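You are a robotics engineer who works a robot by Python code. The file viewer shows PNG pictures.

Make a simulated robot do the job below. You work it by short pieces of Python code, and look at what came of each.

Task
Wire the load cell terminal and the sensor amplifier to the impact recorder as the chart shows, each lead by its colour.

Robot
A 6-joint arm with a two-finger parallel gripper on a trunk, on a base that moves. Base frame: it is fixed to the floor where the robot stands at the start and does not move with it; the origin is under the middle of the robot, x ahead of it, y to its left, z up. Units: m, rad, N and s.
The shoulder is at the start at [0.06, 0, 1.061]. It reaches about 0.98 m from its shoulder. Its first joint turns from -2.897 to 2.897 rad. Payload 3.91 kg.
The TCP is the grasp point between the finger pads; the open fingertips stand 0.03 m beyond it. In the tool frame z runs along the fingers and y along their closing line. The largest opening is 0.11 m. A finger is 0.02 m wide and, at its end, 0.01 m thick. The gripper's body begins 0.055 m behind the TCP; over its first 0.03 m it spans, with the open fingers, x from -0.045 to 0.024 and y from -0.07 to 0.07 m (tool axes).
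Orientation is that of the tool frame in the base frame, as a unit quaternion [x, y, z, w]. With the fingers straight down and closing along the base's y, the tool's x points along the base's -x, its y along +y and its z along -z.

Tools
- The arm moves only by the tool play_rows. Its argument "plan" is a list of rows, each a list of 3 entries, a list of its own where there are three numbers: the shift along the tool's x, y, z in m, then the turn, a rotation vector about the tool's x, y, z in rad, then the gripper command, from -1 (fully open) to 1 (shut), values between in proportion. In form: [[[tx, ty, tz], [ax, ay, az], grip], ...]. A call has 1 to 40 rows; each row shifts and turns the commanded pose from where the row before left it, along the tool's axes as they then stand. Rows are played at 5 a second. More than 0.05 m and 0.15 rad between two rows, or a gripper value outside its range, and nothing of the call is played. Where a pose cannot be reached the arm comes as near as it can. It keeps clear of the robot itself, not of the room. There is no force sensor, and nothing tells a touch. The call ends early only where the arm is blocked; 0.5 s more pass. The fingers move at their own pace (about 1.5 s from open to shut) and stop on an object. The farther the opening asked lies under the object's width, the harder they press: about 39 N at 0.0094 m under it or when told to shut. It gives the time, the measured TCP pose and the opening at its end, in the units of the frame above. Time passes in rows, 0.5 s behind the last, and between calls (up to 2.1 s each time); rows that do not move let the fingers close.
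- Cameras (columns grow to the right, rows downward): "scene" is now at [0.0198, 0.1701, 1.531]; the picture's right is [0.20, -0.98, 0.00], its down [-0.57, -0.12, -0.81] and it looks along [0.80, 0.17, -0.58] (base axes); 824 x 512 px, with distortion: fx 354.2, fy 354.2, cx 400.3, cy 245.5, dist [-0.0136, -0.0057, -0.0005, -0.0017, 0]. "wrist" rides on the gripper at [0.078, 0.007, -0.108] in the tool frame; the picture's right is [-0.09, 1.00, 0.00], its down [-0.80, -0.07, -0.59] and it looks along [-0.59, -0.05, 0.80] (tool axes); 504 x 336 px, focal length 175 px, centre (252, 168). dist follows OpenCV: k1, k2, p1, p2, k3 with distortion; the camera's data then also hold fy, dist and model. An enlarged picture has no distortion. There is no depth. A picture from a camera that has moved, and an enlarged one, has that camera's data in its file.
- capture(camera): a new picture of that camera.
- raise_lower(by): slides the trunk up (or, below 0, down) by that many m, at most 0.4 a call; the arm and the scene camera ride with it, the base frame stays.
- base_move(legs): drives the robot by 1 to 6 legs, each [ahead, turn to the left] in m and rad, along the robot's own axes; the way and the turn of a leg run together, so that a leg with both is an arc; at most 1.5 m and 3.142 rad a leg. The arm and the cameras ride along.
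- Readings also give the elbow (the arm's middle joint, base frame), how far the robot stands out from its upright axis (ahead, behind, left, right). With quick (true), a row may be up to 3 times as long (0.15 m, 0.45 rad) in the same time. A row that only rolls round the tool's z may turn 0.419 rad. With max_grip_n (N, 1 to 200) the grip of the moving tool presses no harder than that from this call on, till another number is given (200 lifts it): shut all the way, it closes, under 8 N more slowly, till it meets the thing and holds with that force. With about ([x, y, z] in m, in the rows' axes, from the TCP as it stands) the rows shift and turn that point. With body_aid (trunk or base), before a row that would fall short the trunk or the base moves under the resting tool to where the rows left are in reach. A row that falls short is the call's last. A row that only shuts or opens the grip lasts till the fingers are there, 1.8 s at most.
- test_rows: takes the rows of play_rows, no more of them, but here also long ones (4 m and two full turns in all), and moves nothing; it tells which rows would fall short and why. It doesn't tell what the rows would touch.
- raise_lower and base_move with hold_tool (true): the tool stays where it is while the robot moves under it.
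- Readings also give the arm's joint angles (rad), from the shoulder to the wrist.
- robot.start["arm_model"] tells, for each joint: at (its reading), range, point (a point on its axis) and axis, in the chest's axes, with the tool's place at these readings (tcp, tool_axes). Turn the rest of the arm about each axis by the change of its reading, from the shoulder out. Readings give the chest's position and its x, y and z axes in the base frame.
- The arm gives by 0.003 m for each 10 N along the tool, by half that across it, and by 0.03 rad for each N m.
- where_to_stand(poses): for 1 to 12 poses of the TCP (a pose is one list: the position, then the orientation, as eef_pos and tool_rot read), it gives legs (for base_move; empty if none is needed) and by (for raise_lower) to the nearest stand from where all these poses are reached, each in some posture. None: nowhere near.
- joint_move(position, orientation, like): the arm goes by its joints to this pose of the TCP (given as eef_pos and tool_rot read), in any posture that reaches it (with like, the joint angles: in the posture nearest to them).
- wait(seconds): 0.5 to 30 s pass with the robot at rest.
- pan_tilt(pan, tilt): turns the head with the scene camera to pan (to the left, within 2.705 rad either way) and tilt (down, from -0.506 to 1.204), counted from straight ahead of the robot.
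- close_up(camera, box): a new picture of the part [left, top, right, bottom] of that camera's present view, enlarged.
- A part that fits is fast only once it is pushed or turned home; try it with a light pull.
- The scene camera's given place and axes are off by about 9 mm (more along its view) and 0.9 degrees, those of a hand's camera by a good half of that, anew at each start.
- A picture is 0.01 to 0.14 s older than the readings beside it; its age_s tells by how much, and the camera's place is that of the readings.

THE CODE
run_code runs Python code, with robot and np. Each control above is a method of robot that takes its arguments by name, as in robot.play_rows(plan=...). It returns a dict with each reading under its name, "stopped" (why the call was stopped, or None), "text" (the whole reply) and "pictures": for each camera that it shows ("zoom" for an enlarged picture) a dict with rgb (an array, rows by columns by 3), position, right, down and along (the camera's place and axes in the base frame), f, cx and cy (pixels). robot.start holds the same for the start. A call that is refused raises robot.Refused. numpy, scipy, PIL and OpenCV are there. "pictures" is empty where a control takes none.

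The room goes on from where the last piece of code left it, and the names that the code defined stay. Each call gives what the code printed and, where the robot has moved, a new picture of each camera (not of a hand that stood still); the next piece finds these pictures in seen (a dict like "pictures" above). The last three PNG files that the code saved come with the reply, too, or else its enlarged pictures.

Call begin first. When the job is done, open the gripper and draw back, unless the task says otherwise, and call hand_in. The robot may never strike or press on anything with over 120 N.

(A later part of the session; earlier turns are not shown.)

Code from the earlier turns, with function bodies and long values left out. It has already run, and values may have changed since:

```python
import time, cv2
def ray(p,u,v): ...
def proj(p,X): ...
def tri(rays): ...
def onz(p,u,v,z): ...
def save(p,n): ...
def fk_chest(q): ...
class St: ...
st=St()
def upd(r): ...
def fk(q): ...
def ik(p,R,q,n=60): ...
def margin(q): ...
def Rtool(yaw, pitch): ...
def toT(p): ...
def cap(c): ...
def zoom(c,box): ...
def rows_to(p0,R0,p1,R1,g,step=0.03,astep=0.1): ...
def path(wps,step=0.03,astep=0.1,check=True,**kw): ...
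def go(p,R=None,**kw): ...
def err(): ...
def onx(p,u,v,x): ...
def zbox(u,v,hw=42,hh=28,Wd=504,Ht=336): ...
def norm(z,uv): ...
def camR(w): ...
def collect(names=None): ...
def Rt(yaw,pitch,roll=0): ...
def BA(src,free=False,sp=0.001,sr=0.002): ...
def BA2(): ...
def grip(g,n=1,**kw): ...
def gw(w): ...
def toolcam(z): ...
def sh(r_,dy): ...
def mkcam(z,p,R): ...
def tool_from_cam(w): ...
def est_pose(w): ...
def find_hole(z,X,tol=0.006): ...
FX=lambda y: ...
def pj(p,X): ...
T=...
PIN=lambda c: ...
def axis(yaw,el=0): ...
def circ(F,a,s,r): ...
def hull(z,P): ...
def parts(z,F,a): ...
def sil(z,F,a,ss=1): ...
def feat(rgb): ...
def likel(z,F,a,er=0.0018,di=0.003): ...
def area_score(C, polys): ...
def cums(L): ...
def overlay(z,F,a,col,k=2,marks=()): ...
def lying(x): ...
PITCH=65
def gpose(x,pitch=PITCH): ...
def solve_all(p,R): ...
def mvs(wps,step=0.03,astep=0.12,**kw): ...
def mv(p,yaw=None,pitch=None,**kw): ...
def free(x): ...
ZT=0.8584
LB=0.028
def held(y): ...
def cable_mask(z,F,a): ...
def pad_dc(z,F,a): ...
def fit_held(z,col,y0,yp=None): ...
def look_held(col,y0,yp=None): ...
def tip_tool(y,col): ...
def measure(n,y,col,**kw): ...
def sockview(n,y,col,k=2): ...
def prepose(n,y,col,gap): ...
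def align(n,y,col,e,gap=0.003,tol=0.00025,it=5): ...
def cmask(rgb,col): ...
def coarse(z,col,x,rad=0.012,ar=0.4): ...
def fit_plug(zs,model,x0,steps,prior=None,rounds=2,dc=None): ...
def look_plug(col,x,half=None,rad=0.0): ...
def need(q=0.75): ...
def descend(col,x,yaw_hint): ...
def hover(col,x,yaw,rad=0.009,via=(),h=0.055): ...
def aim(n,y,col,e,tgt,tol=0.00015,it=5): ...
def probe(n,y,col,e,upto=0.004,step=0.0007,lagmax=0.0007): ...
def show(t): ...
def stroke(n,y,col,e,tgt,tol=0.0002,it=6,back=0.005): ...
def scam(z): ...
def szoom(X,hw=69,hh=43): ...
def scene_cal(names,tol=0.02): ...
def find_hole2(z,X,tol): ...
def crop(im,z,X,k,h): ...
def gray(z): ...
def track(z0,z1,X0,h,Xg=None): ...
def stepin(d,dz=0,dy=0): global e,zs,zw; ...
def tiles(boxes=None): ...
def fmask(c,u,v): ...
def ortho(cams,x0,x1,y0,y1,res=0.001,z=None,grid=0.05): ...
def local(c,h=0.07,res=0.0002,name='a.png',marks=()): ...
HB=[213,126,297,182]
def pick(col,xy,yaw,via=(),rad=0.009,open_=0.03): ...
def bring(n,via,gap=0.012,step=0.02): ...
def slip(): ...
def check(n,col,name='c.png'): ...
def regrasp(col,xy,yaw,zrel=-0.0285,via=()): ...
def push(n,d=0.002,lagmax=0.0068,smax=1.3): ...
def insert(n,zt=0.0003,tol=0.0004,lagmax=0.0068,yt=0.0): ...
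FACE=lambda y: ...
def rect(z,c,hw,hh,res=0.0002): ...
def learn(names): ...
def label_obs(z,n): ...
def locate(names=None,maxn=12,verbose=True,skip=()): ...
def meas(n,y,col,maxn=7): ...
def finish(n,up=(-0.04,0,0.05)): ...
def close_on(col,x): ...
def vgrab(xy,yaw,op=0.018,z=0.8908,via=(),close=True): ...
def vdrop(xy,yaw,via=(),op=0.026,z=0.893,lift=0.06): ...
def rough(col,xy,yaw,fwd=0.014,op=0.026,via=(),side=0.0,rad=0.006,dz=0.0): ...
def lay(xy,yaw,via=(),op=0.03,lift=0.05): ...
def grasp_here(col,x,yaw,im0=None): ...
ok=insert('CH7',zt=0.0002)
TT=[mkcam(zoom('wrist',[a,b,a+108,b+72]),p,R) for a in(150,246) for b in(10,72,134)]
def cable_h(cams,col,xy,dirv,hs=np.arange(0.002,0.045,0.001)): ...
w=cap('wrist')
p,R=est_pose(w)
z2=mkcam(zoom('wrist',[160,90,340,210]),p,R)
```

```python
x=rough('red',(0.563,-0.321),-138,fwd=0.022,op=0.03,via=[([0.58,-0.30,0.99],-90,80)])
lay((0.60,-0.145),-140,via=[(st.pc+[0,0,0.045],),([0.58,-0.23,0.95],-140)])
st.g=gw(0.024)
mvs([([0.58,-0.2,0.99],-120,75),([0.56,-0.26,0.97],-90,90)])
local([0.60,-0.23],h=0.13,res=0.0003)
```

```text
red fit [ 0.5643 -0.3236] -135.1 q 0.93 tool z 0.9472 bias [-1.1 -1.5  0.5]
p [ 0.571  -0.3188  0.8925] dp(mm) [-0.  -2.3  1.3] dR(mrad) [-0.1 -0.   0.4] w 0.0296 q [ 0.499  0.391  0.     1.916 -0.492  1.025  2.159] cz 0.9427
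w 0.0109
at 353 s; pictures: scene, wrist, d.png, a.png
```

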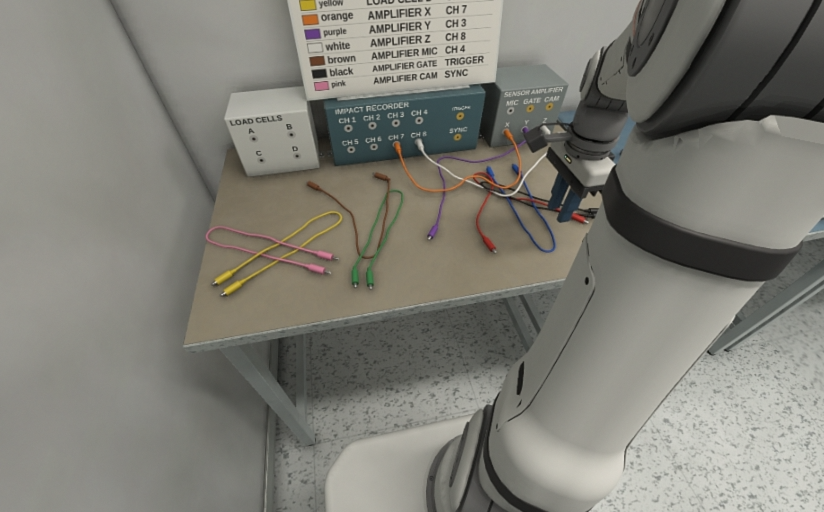

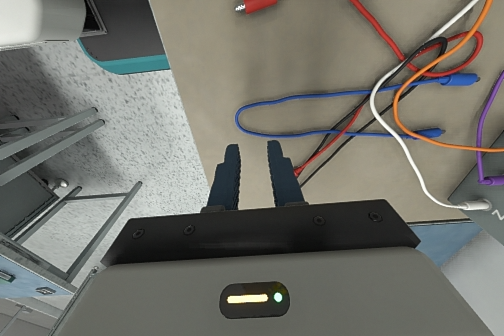

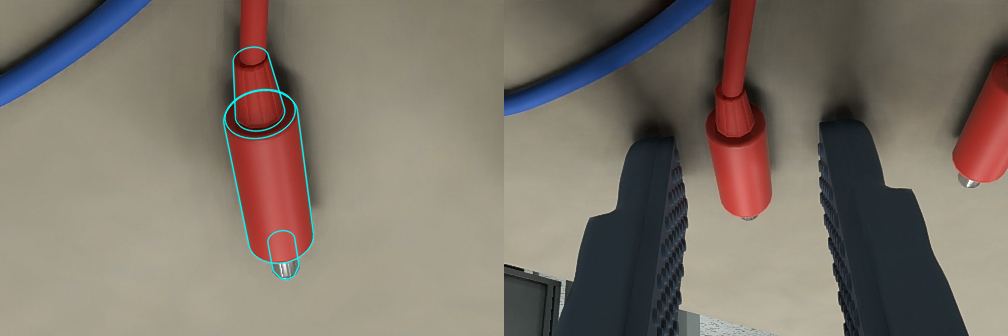

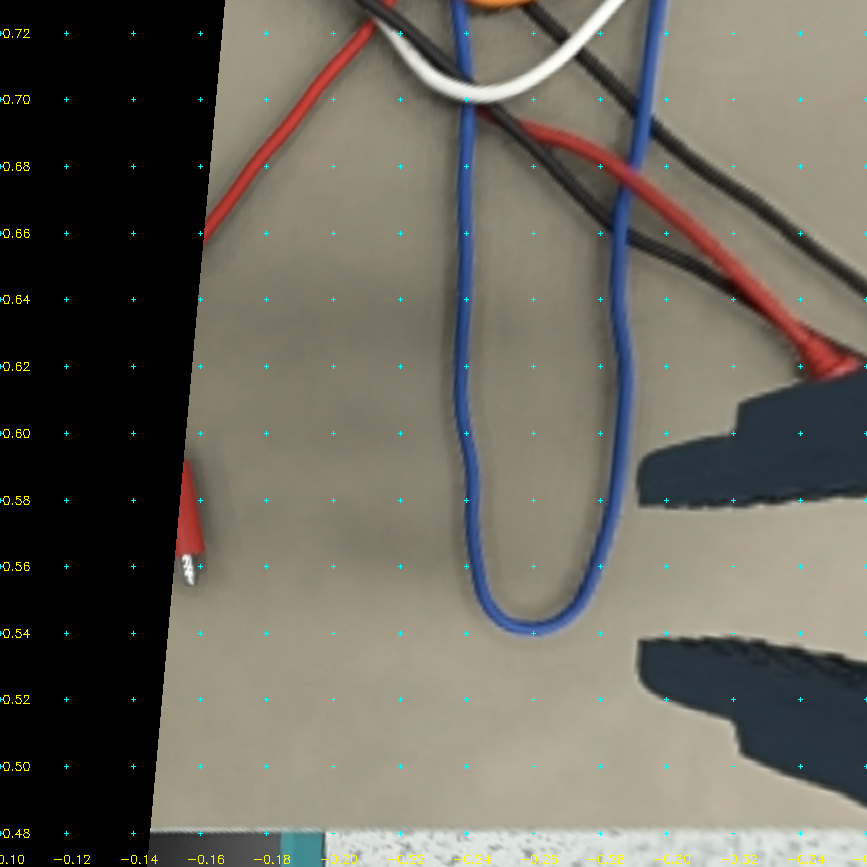

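```python
vgrab((0.543,-0.26),-90,op=0.022)
mvs([(st.pc+[0,0,0.006],),(st.pc+[-0.055,0,0.006],)],step=0.008)
save(zoom('scene',[440,120,580,230]),'a.png')
save(zoom('wrist',[324,30,504,180]),'b.png')
```

```text
down at [ 0.5439 -0.2602  0.8904]
w 0.0033
at 359 s; pictures: scene, wrist, d.png, a.png, b.png
```

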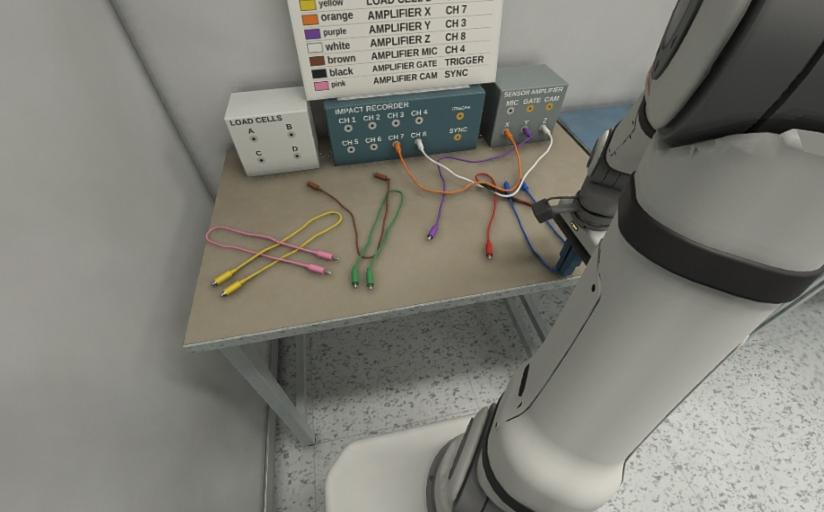

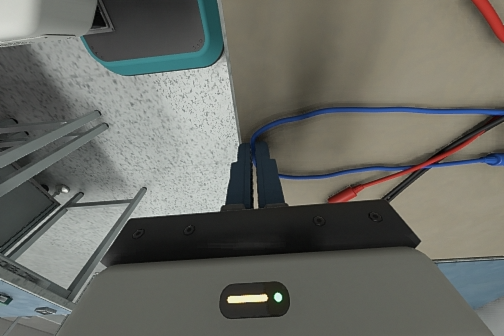

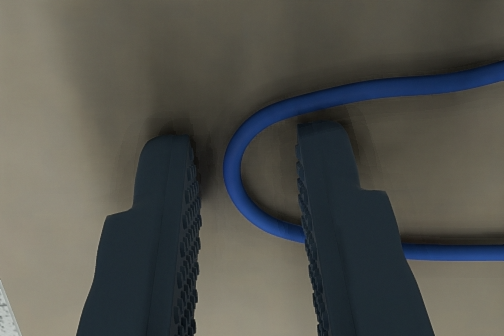

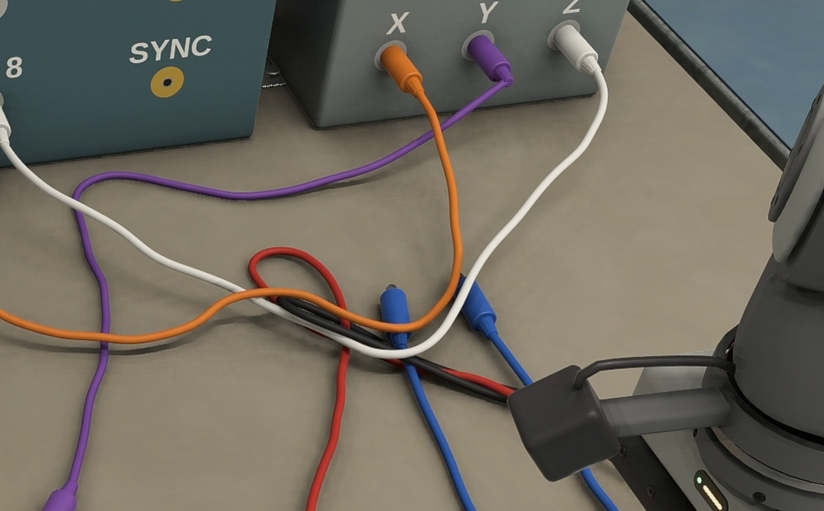

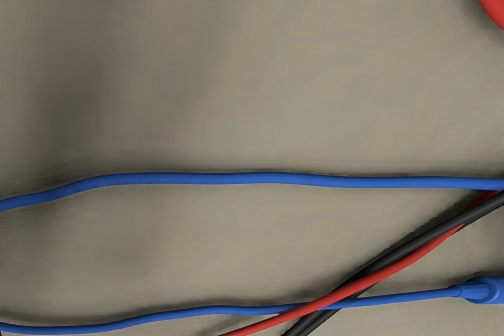

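```python
mvs([(st.pc+[-0.04,-0.005,0.0],)],step=0.008)
save(zoom('scene',[440,120,580,230]),'a.png'); print(*err())
```

```text
p [ 0.4483 -0.2648  0.8962] dp(mm) [-0.3 -2.  -0.3] dR(mrad) [-1.2  1.6  6. ] w 0.003 q [ 0.778  0.044  0.     2.323 -0.002  0.771  0.789] cz 0.9427
at 361 s; pictures: scene, wrist, a.png
```

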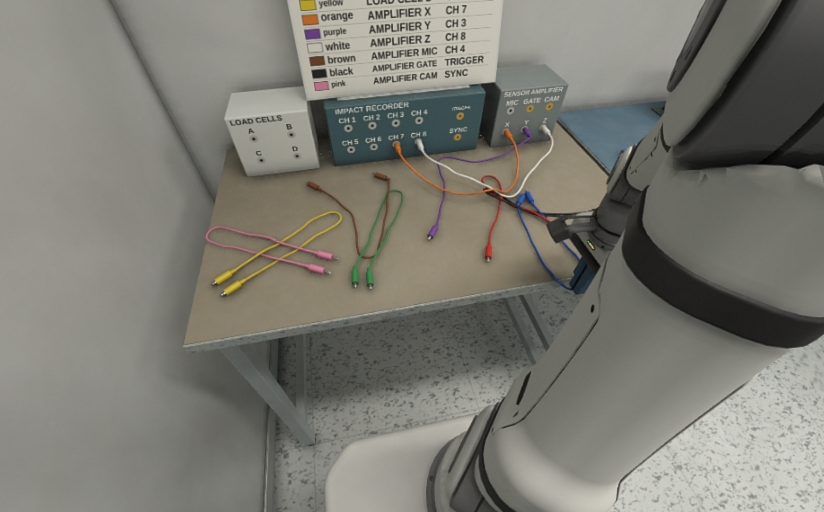

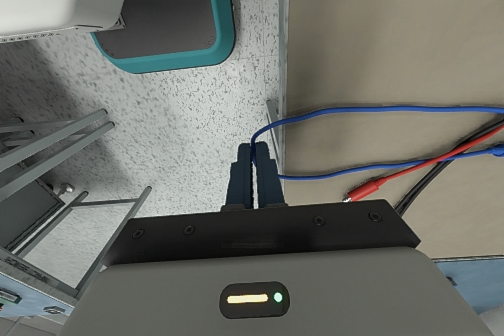

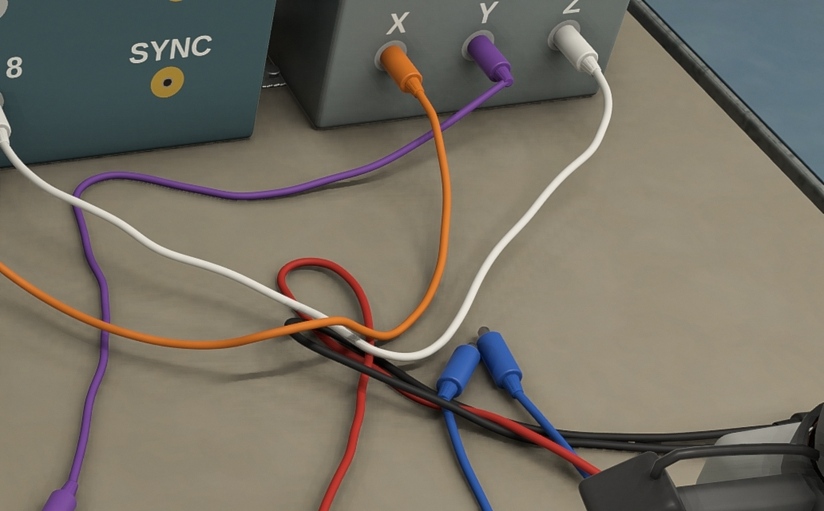

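```python
mvs([(st.pc+[-0.02,0,0.0],),([0.45,-0.20,0.90],-110),([0.505,-0.15,0.90],-130)],step=0.012)
vdrop((0.505,-0.15),-130,op=0.02,z=0.894)
st.g=-1
mvs([([0.56,-0.2,1.0],-60,90),([0.68,-0.27,1.01],0,103)])
TT=tiles([[a,b,a+144,b+96] for a in(110,250) for b in(0,60,120)])
for t in TT: t['wrist']=False
save(ortho(TT,0.48,0.78,-0.47,-0.09,0.0003,grid=0.02),'a.png')
```

```text
at 372 s; pictures: scene, wrist, a.png
```

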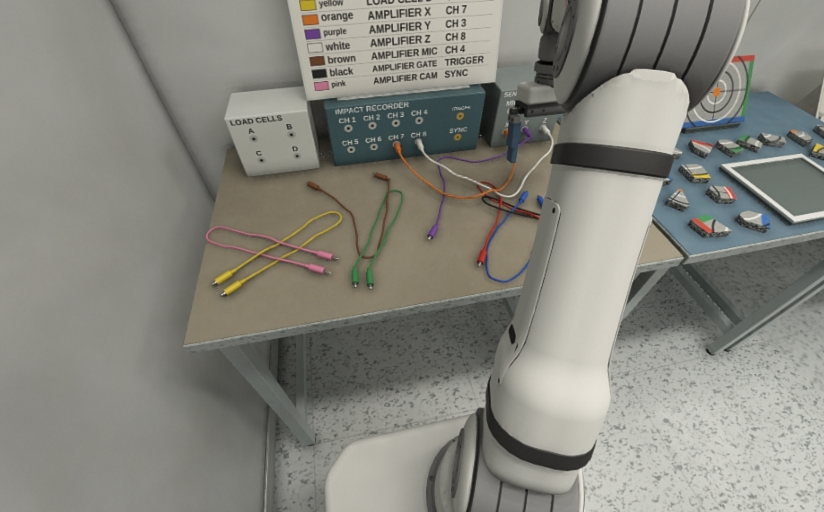

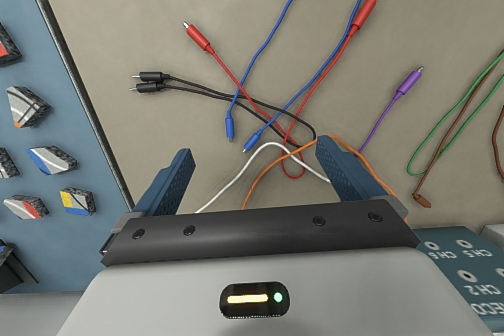

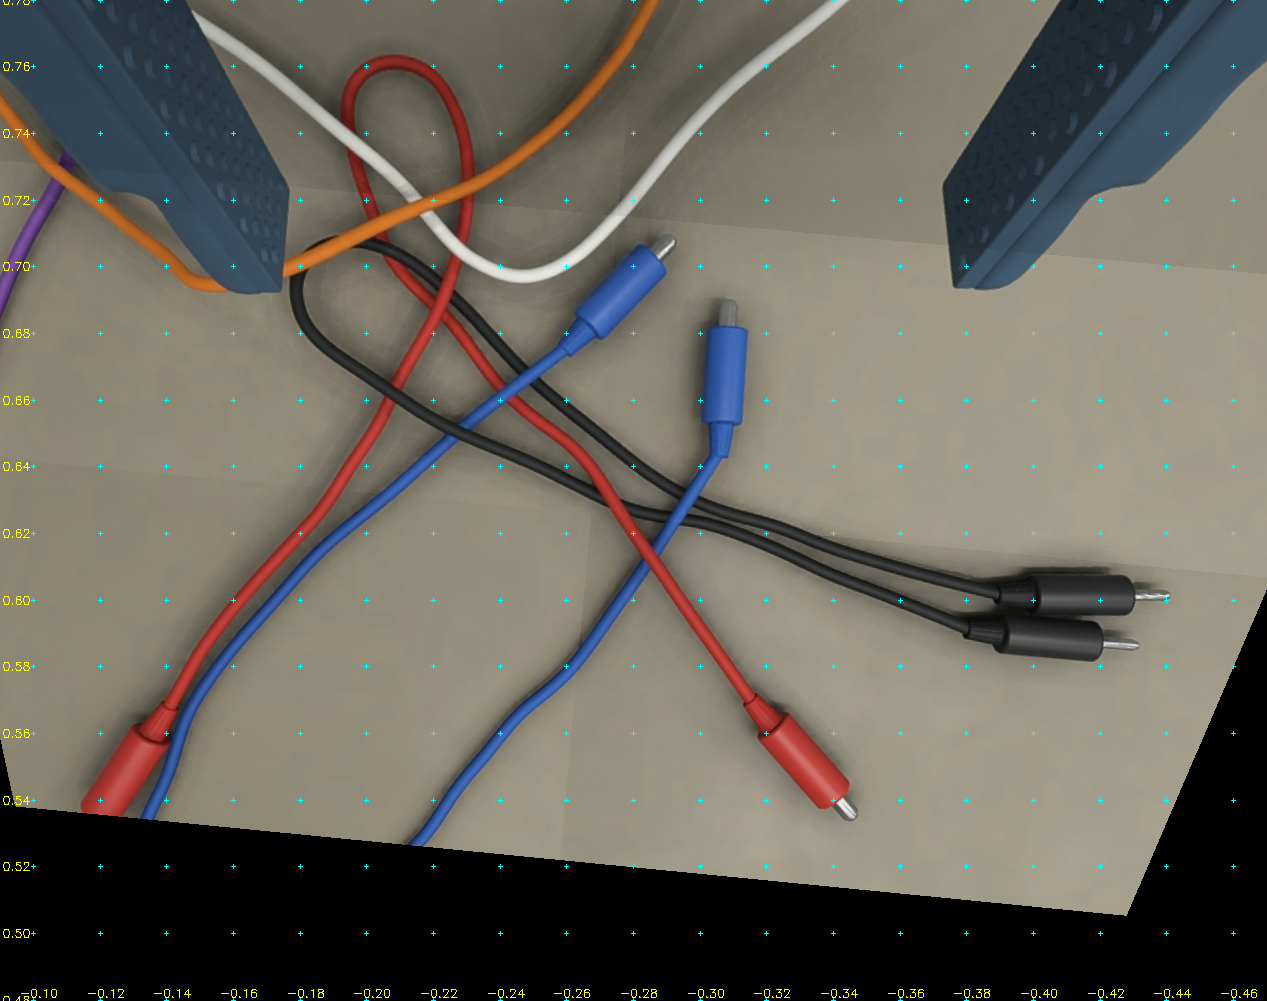

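```python
s=scam(cap('scene'))
z=scam(zoom('scene',[290,50,430,137])); save(z,'a.png'); ZC=z
mvs([([0.70,0.0,1.06],0,80),([0.72,0.05,1.12],0,50)])
p,R,wc=locate(); WC=mkcam(zoom('wrist',[200,80,410,220]),p,R); save(cv2.resize(WC['rgb'],None,fx=2,fy=2,interpolation=cv2.INTER_CUBIC),'b.png')
```

```text
locate ['LCH1', 'LCH2', 'CH1', 'CH2', 'LCH3', 'CH3', 'LCH4', 'LCH5', 'LCH6', 'LB', 'CH4', 'LCH7'] corr [-0.6  0.  -0.3 -0.2  0.2  0.3] res px [0.2 0.2 0.1 0.  0.1 0.1 0.1 0.  0.3 0.1 0.  0.  0.1 0.2 0.2 0.2 0.1 0.1 0.1 0.1 0.2 0.3 0.1 0.2 0.1 0. ]
at 376 s; pictures: scene, wrist, a.png, b.png
```

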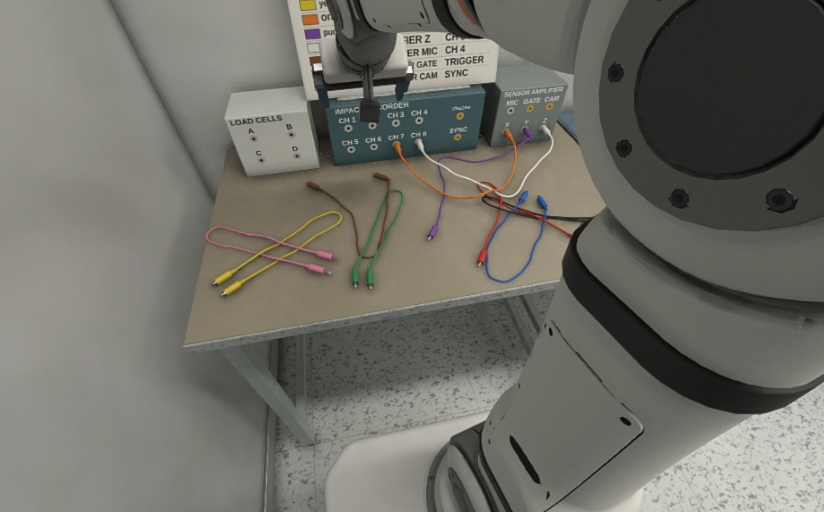

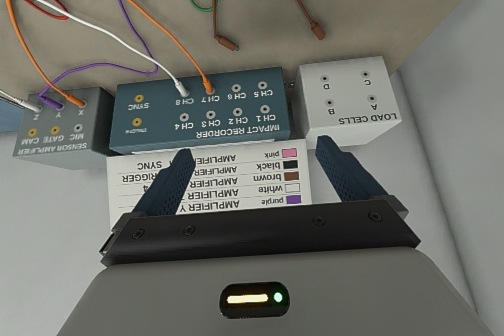

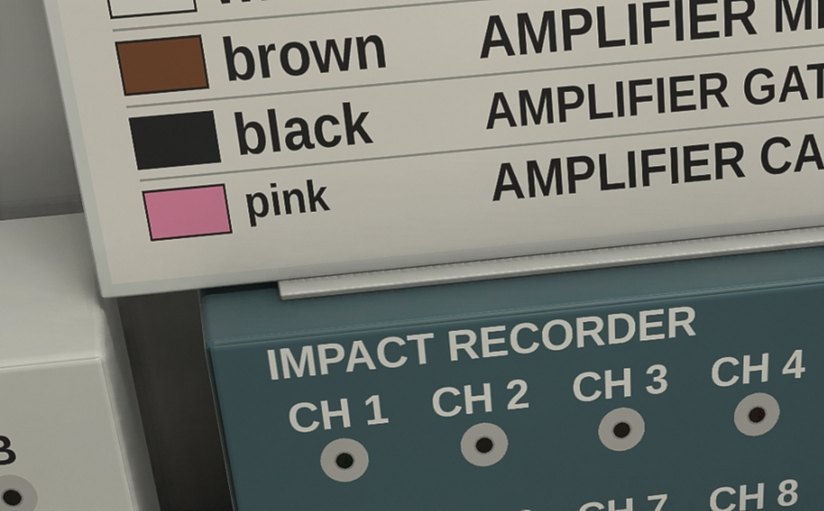

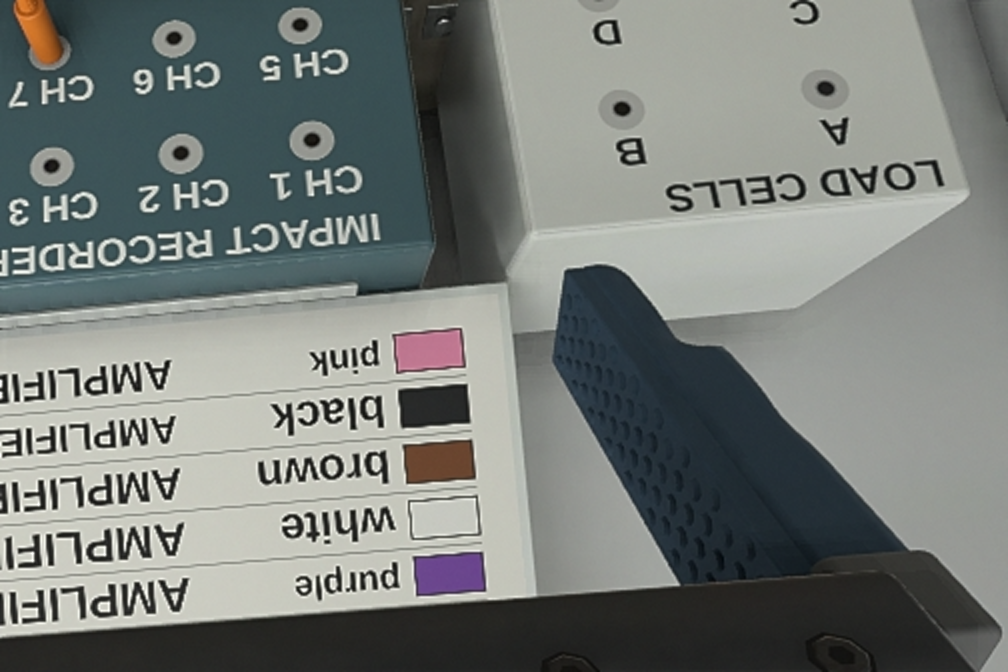

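```python
for n,a,b in [('pink',(187,212),(429,350)),('brown',(162,65),(439,462)),('corner',(103,297),(507,284)),('ledge',(281,299),(357,283)),('rec top',(210,345),(434,243))]:
    print(n,tri([ray(ZC,*a),ray(WC,b[0]/2,b[1]/2)]))
pick('purple',(0.629,-0.054),141,via=[([0.68,-0.03,1.05],60,PITCH)],rad=0.012)
```

```text
pink (array([0.9385, 0.1178, 1.0363]), [np.float64(0.0001943325935543354), np.float64(0.00019433259355422475)])
brown (array([0.9479, 0.1177, 1.0838]), [np.float64(1.0671513454395183e-05), np.float64(1.0671513454286697e-05)])
corner (array([0.9307, 0.1531, 1.0122]), [np.float64(0.00010600599012091652), np.float64(0.00010600599012101525)])
ledge (array([0.9219, 0.0887, 1.0089]), [np.float64(0.00017698485205311837), np.float64(0.00017698485205333534)])
rec top (array([0.8929, 0.1168, 1.008 ]), [np.float64(0.0004221393878350048), np.float64(0.00042213938783518945)])
purple fit [ 0.6302 -0.0572] 143.8 q 0.89 tool z 0.9461 bias [-1.  -2.2 -0.6]
purple fit [ 0.6307 -0.0578] 143.5 q 0.88 tool z 0.9078 bias [-2.  -2.1 -0.5]
purple fit [ 0.6296 -0.057 ] 143.9 q 0.92 tool z 0.8928 bias [-1.5 -2.3  0.9]
before closing [ 26.81   0.48 -28.24] dyaw 0.0
w 0.0105
held fit [ 26.49   0.73 -27.58] [1.7 0.2] 0.94
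at 383 s; pictures: scene, wrist, d.png
```

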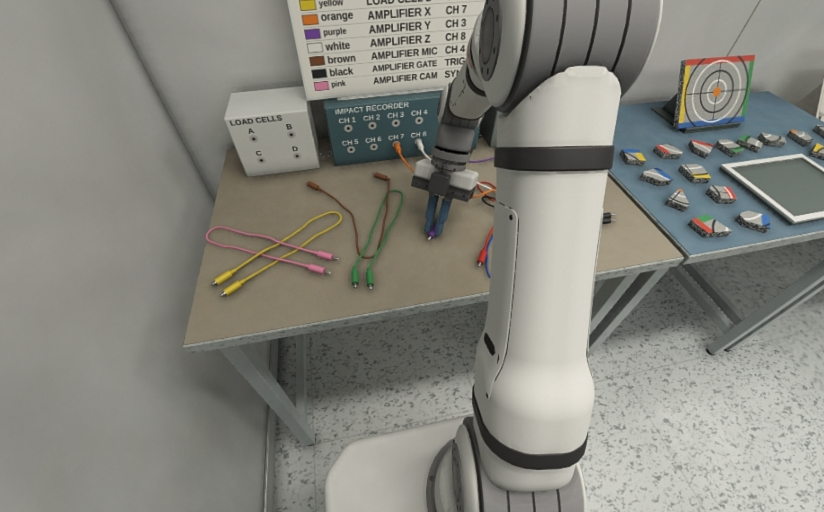

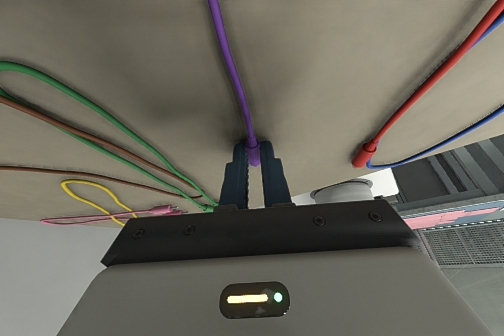

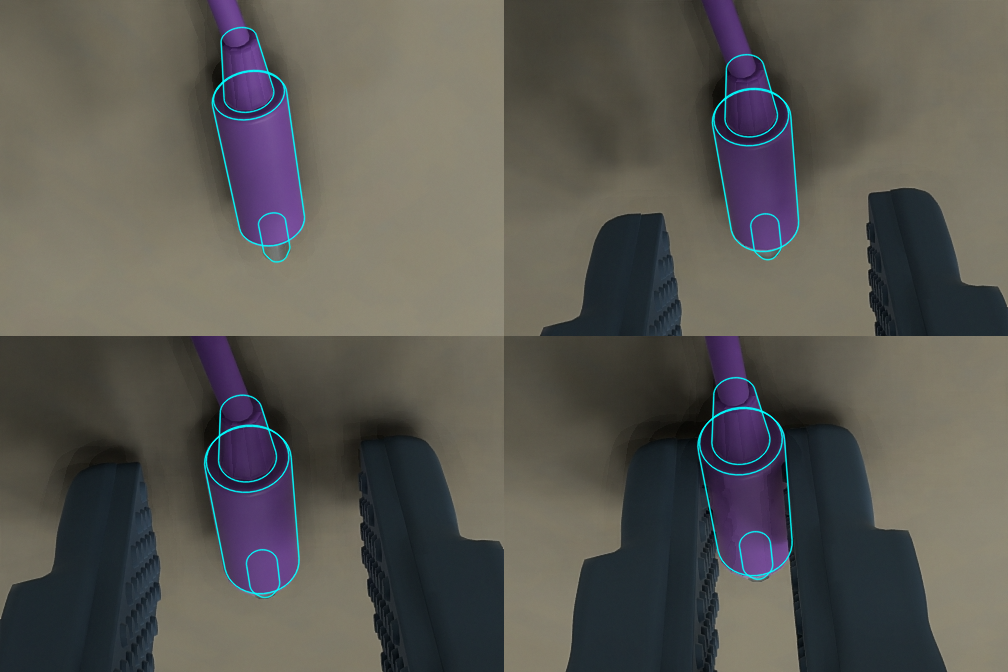

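```python
bring('CH3',[(st.pc+[0,0,0.03],),([0.70,-0.01,0.935],90),([0.78,0.01,0.955],35),([0.81,-0.02,0.98],5)])
save(zoom('scene',[360,100,520,220]),'a.png'); print(st.used)
```

```text
at CH3 e [-13.28  -1.32   0.81] held fit [ 26.59   0.67 -28.1 ] [-0.1  0.3] 0.92 w 0.0105
['LCH4', 'LCH2', 'CH4', 'CH2', 'LCH8', 'LCH6', 'CH6']
at 389 s; pictures: scene, wrist, s.png, a.png
```

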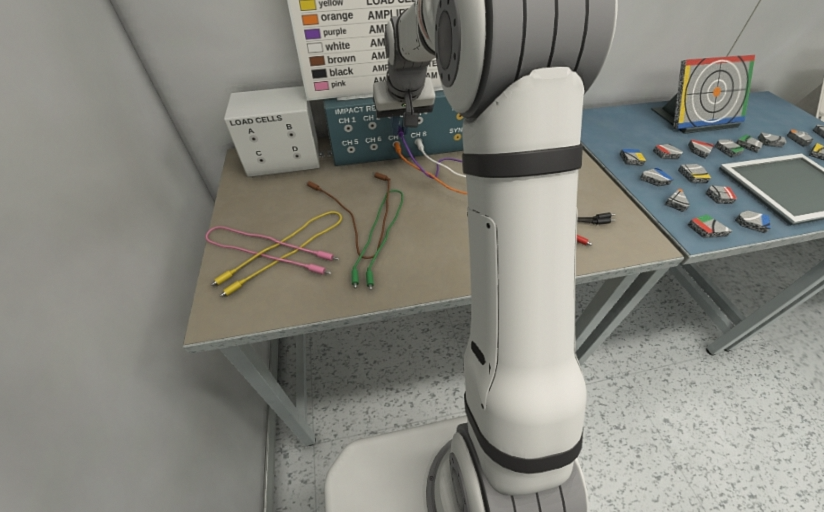

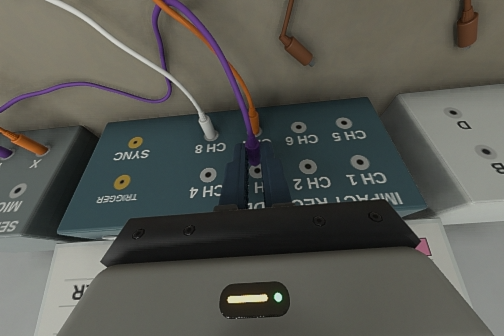

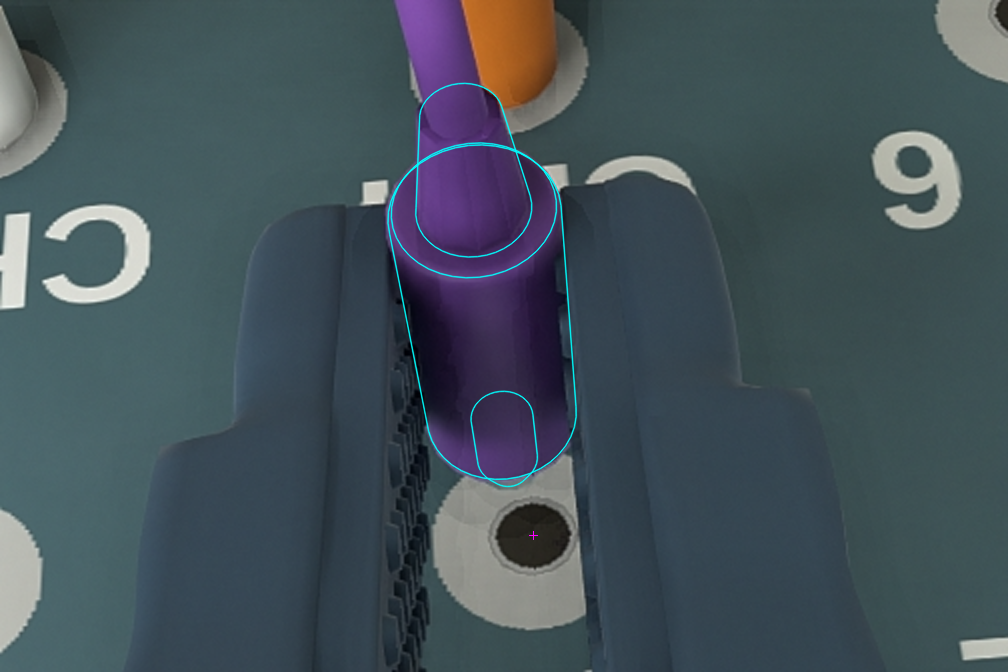

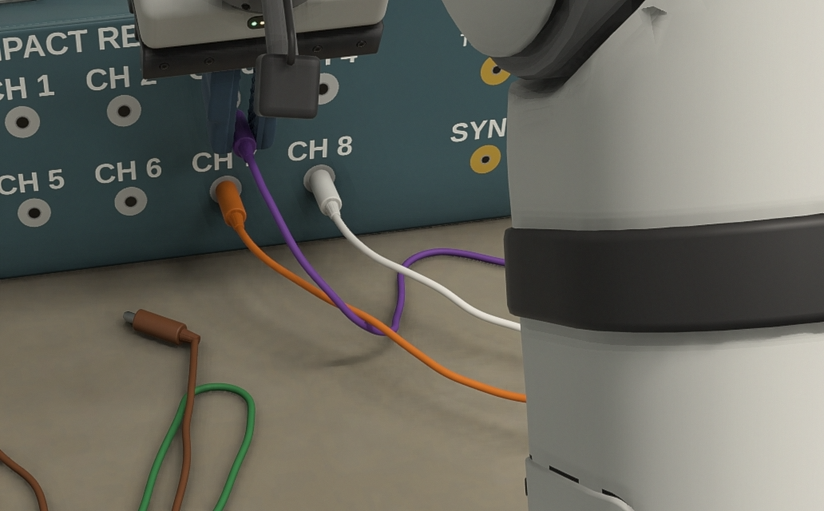

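```python
ok=insert('CH3',zt=0.0002); print(ok)
if ok: finish('CH3')
```

```text
stroke [-2.35  0.39  0.78]
   stroke [-1.67  0.43 -0.42]
   stroke [-2.34 -0.61  0.24]
   stroke [-2.18 -0.26  0.02]
   e [ 0.72 -0.02  0.17] lag 1.1 slip [-0.27 -0.53] 0.89
   e [ 1.38 -0.01  0.16] lag 2.44 slip [-0.16 -0.12] 0.88
   e [2.74 0.03 0.18] lag 3.08 slip [-0.16 -0.12] 0.85
   e [3.81 0.01 0.19] lag 4.01 slip [-0.14 -0.05] 0.85
   e [4.82 0.03 0.19] lag 5.0 slip [-0.13 -0.04] 0.84
   e [7.65 0.01 0.2 ] lag 4.18 slip [-0.31 -1.25] 0.74
   e [8.87 0.05 0.17] lag 4.95 slip [-0.37 -1.84] 0.7
SLIP
False
at 399 s; pictures: scene, wrist, s.png
```

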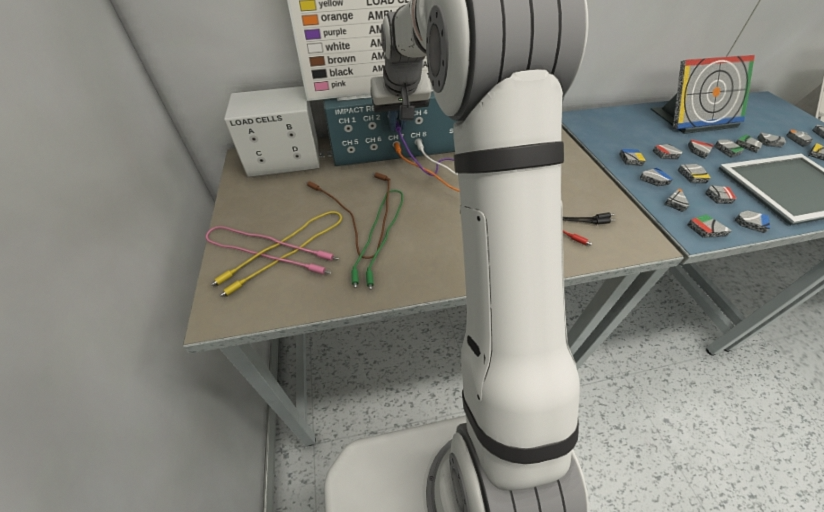

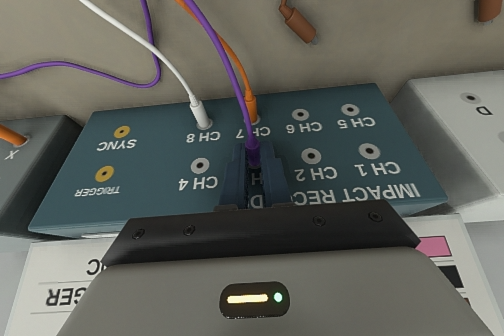

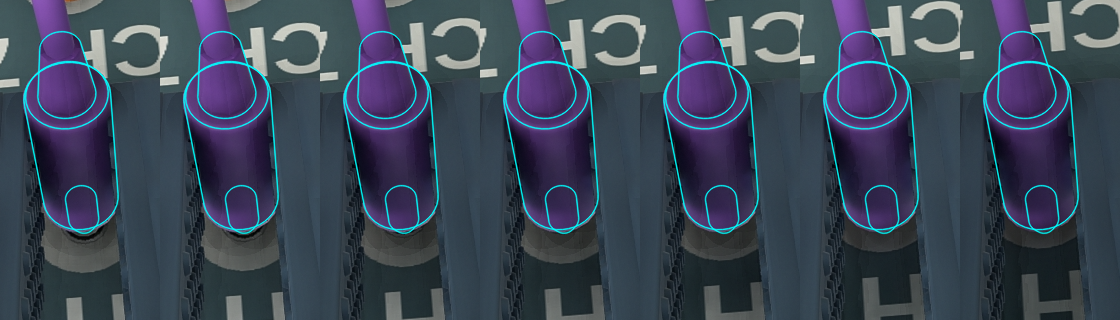

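```python
def cimg(z,col):
    z=dict(z); g=cv2.cvtColor(z['rgb'],cv2.COLOR_RGB2GRAY).astype(np.float32)
    m=cv2.GaussianBlur(cmask(z['rgb'],col).astype(np.float32),(0,0),1.0)
    v=np.clip(m*(150+0.5*g),0,255).astype(np.uint8); z['rgb']=np.dstack([v]*3); return z
def slip():
    z=toolcam(zoom('wrist',HB)); st.zh=z; F,a=held(st.y); X=F-a*(LB+0.001)
    r_,m=track(cimg(st.zg,st.col),cimg(z,st.col),X,50)
    u,v,dd=pj(z,X); u2,v2,_=pj(z,r_[0]+r_[1]*np.linalg.norm(X-r_[0]))
    return np.array([u2-u,v2-v])*dd/z['f']*1000,m
ok=push('CH3',0.001,lagmax=0.007); print(ok)
if ok: finish('CH3')
```

```text
e [8.87 0.06 0.17] lag 5.95 slip [ 0.02 -0.05] 1.0
True
pull moved [-0.03 -0.01  0.08]
CH3 purple seated fit: gap mm -0.62 tilt [0.3 0.2] q 0.91
at 404 s; pictures: scene, wrist, s.png, c.png
```

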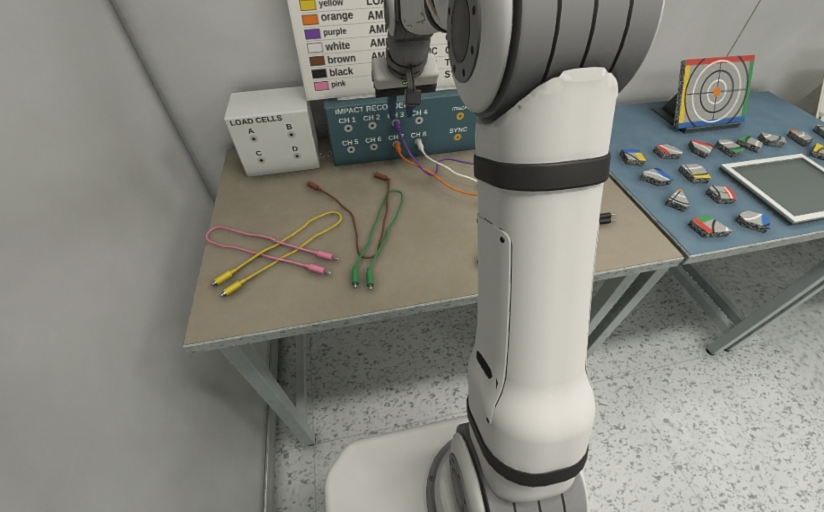

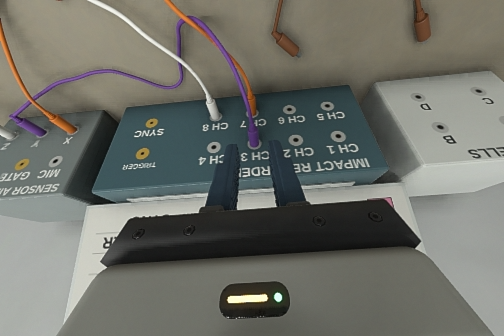

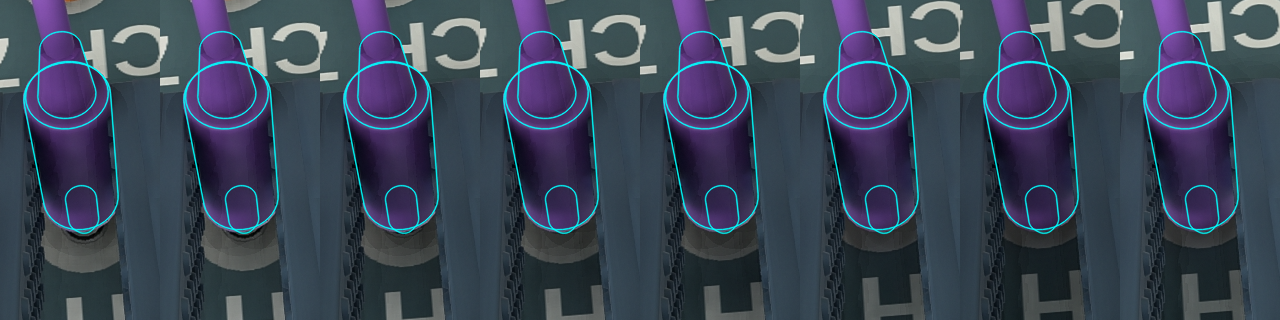

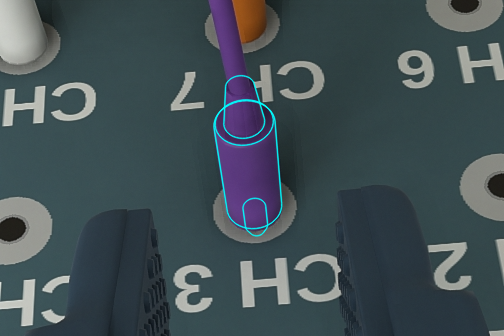

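```python
pick('brown',(0.82,0.172),38,via=[([0.78,0.05,1.03],10,PITCH)],rad=0.015)
for p_,pt in [((0.64,0.11,1.44),45),((0.63,-0.03,1.44),45)]:
    print(solve_all(np.array(p_),Rtool(0,pt))[0])
```

```text
brown fit [0.8262 0.171 ] 42.7 q 0.94 tool z 0.9468 bias [-1.5 -2.1  0.1]
brown fit [0.8246 0.1699] 42.3 q 0.93 tool z 0.9069 bias [-1.8 -1.3 -0.7]
brown fit [0.8251 0.171 ] 42.6 q 0.96 tool z 0.8921 bias [-0.9 -1.1  0.3]
before closing [ 25.95   1.43 -27.98] dyaw -0.2
w 0.0108
held fit [ 25.67   0.7  -27.73] [0.4 0.1] 0.89
[-0.4334  0.0001  0.      0.963  -0.3053  1.4477  0.3566]
[ 0.0198 -0.103   0.      1.0725  0.0128  1.3866 -0.0147]
at 409 s; pictures: scene, wrist, d.png
```

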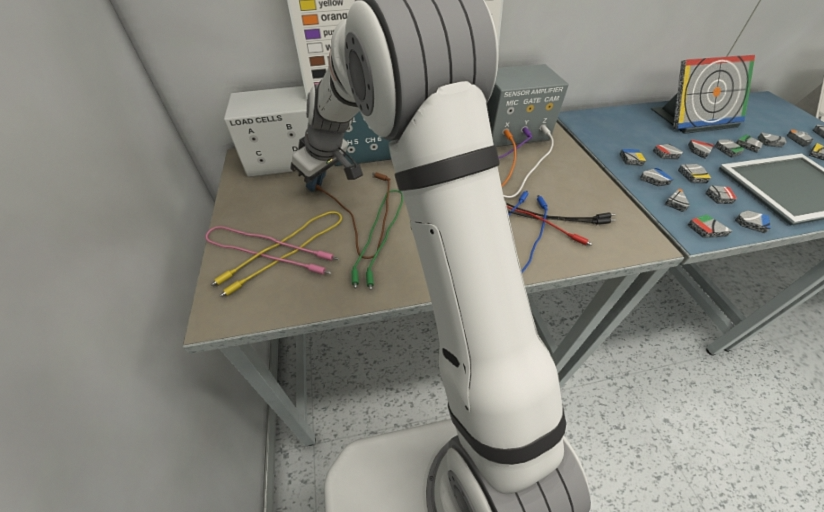

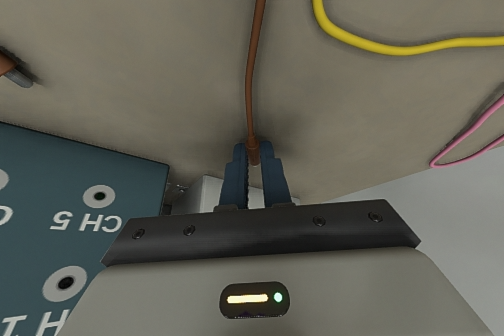

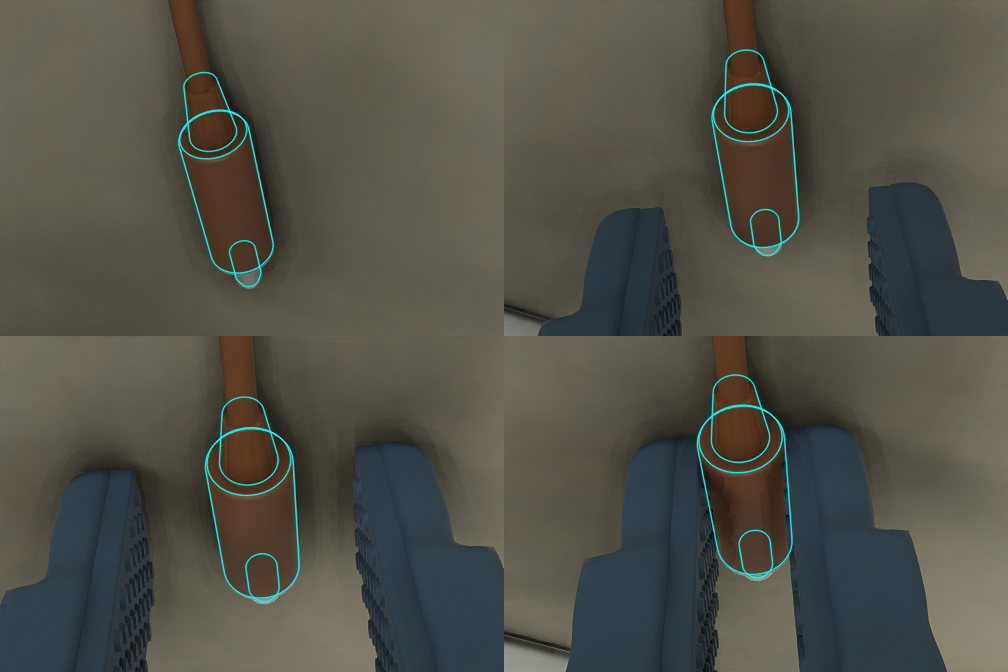

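```python
mvs([(st.pc+[-0.01,0,0.05],),([0.75,0.15,1.08],15,60),([0.68,0.12,1.25],0,50)],step=0.02)
save(zoom('scene',[240,130,480,310]),'a.png')
mvs([([0.66,0.11,1.36],0,47)],step=0.015)
save(zoom('scene',[240,130,480,310]),'b.png')
```

```text
at 416 s; pictures: scene, wrist, a.png, b.png
```

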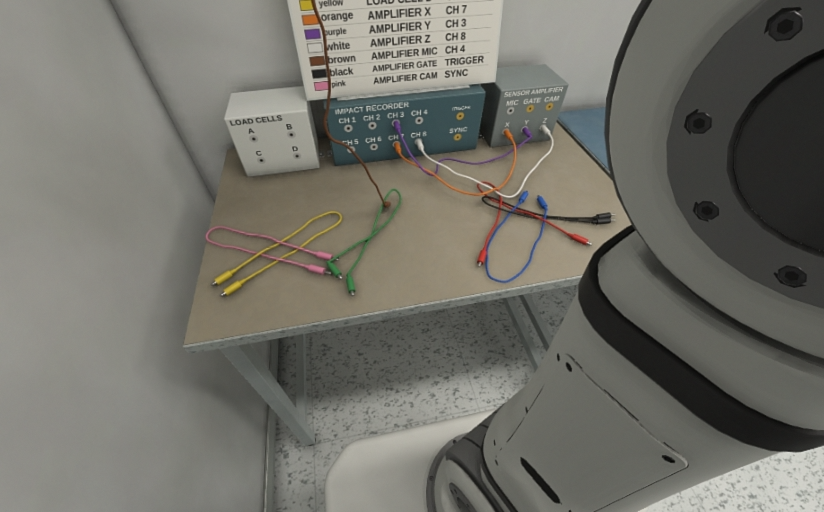

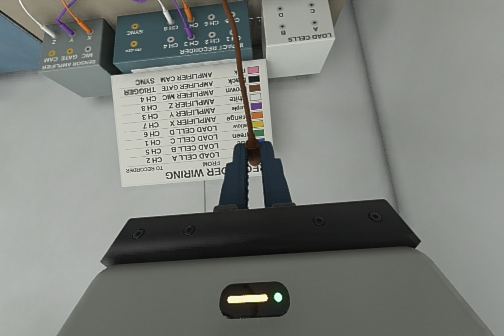

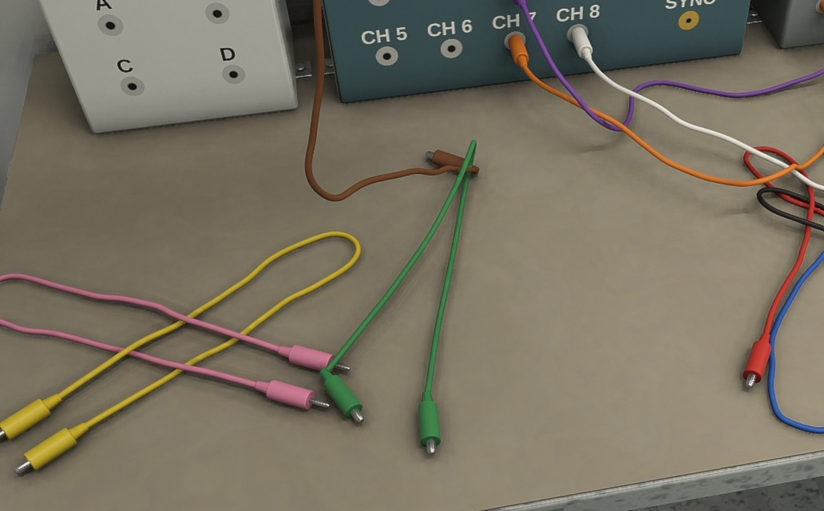

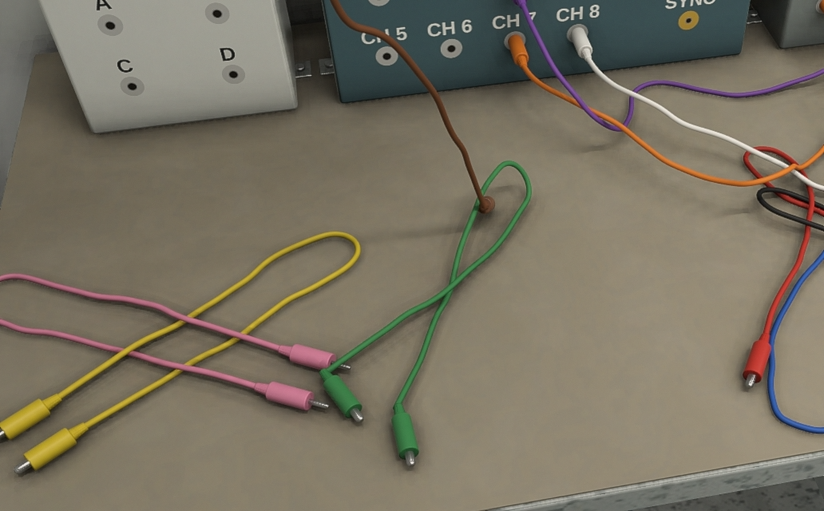

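```python
mvs([([0.66,0.09,1.47],0,45),([0.62,-0.02,1.47],0,45)],step=0.015)
upd(robot.wait(seconds=1.5))
mvs([([0.62,-0.03,1.38],0,47)],step=0.012)
save(zoom('scene',[280,130,520,310]),'a.png')
```

```text
at 425 s; pictures: scene, wrist, a.png
```

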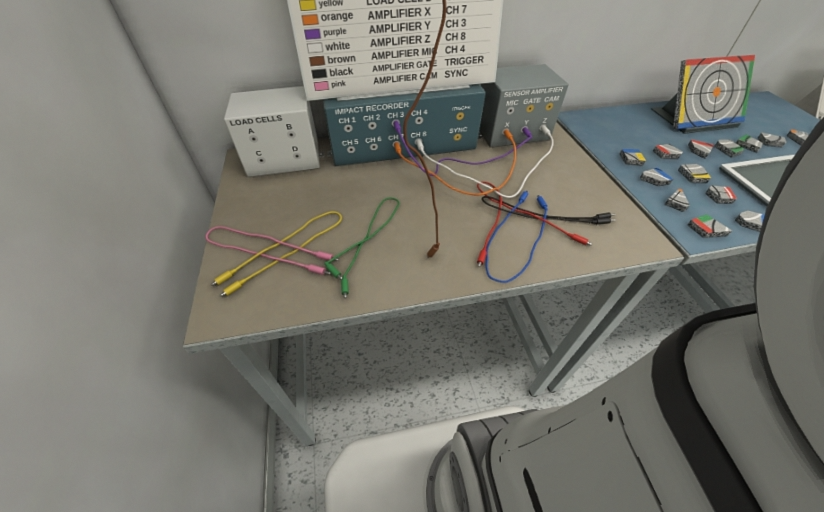

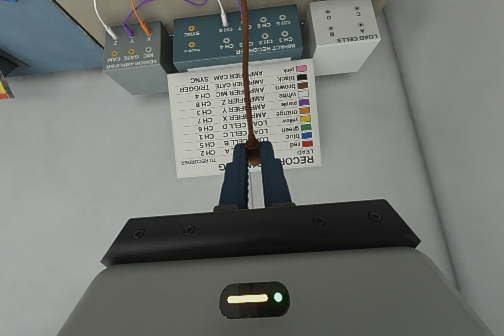

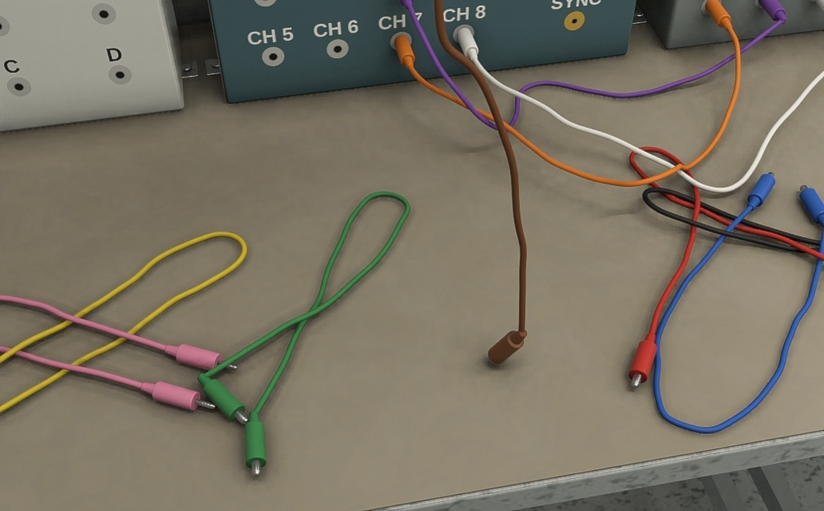

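```python
bring('MIC',[([0.70,-0.08,1.27],0,55),([0.78,-0.2,1.12],0,PITCH),([0.81,-0.30,1.02],0)])
print(st.used)
```

```text
at MIC e [-11.32  -1.61   1.21] held fit [ 26.     0.62 -27.74] [ 0.3 -0. ] 0.9 w 0.0108
['LGATE', 'GATE', 'LY', 'LCAM', 'CAM', 'LZ', 'LTRIG']
at 436 s; pictures: scene, wrist, s.png
```

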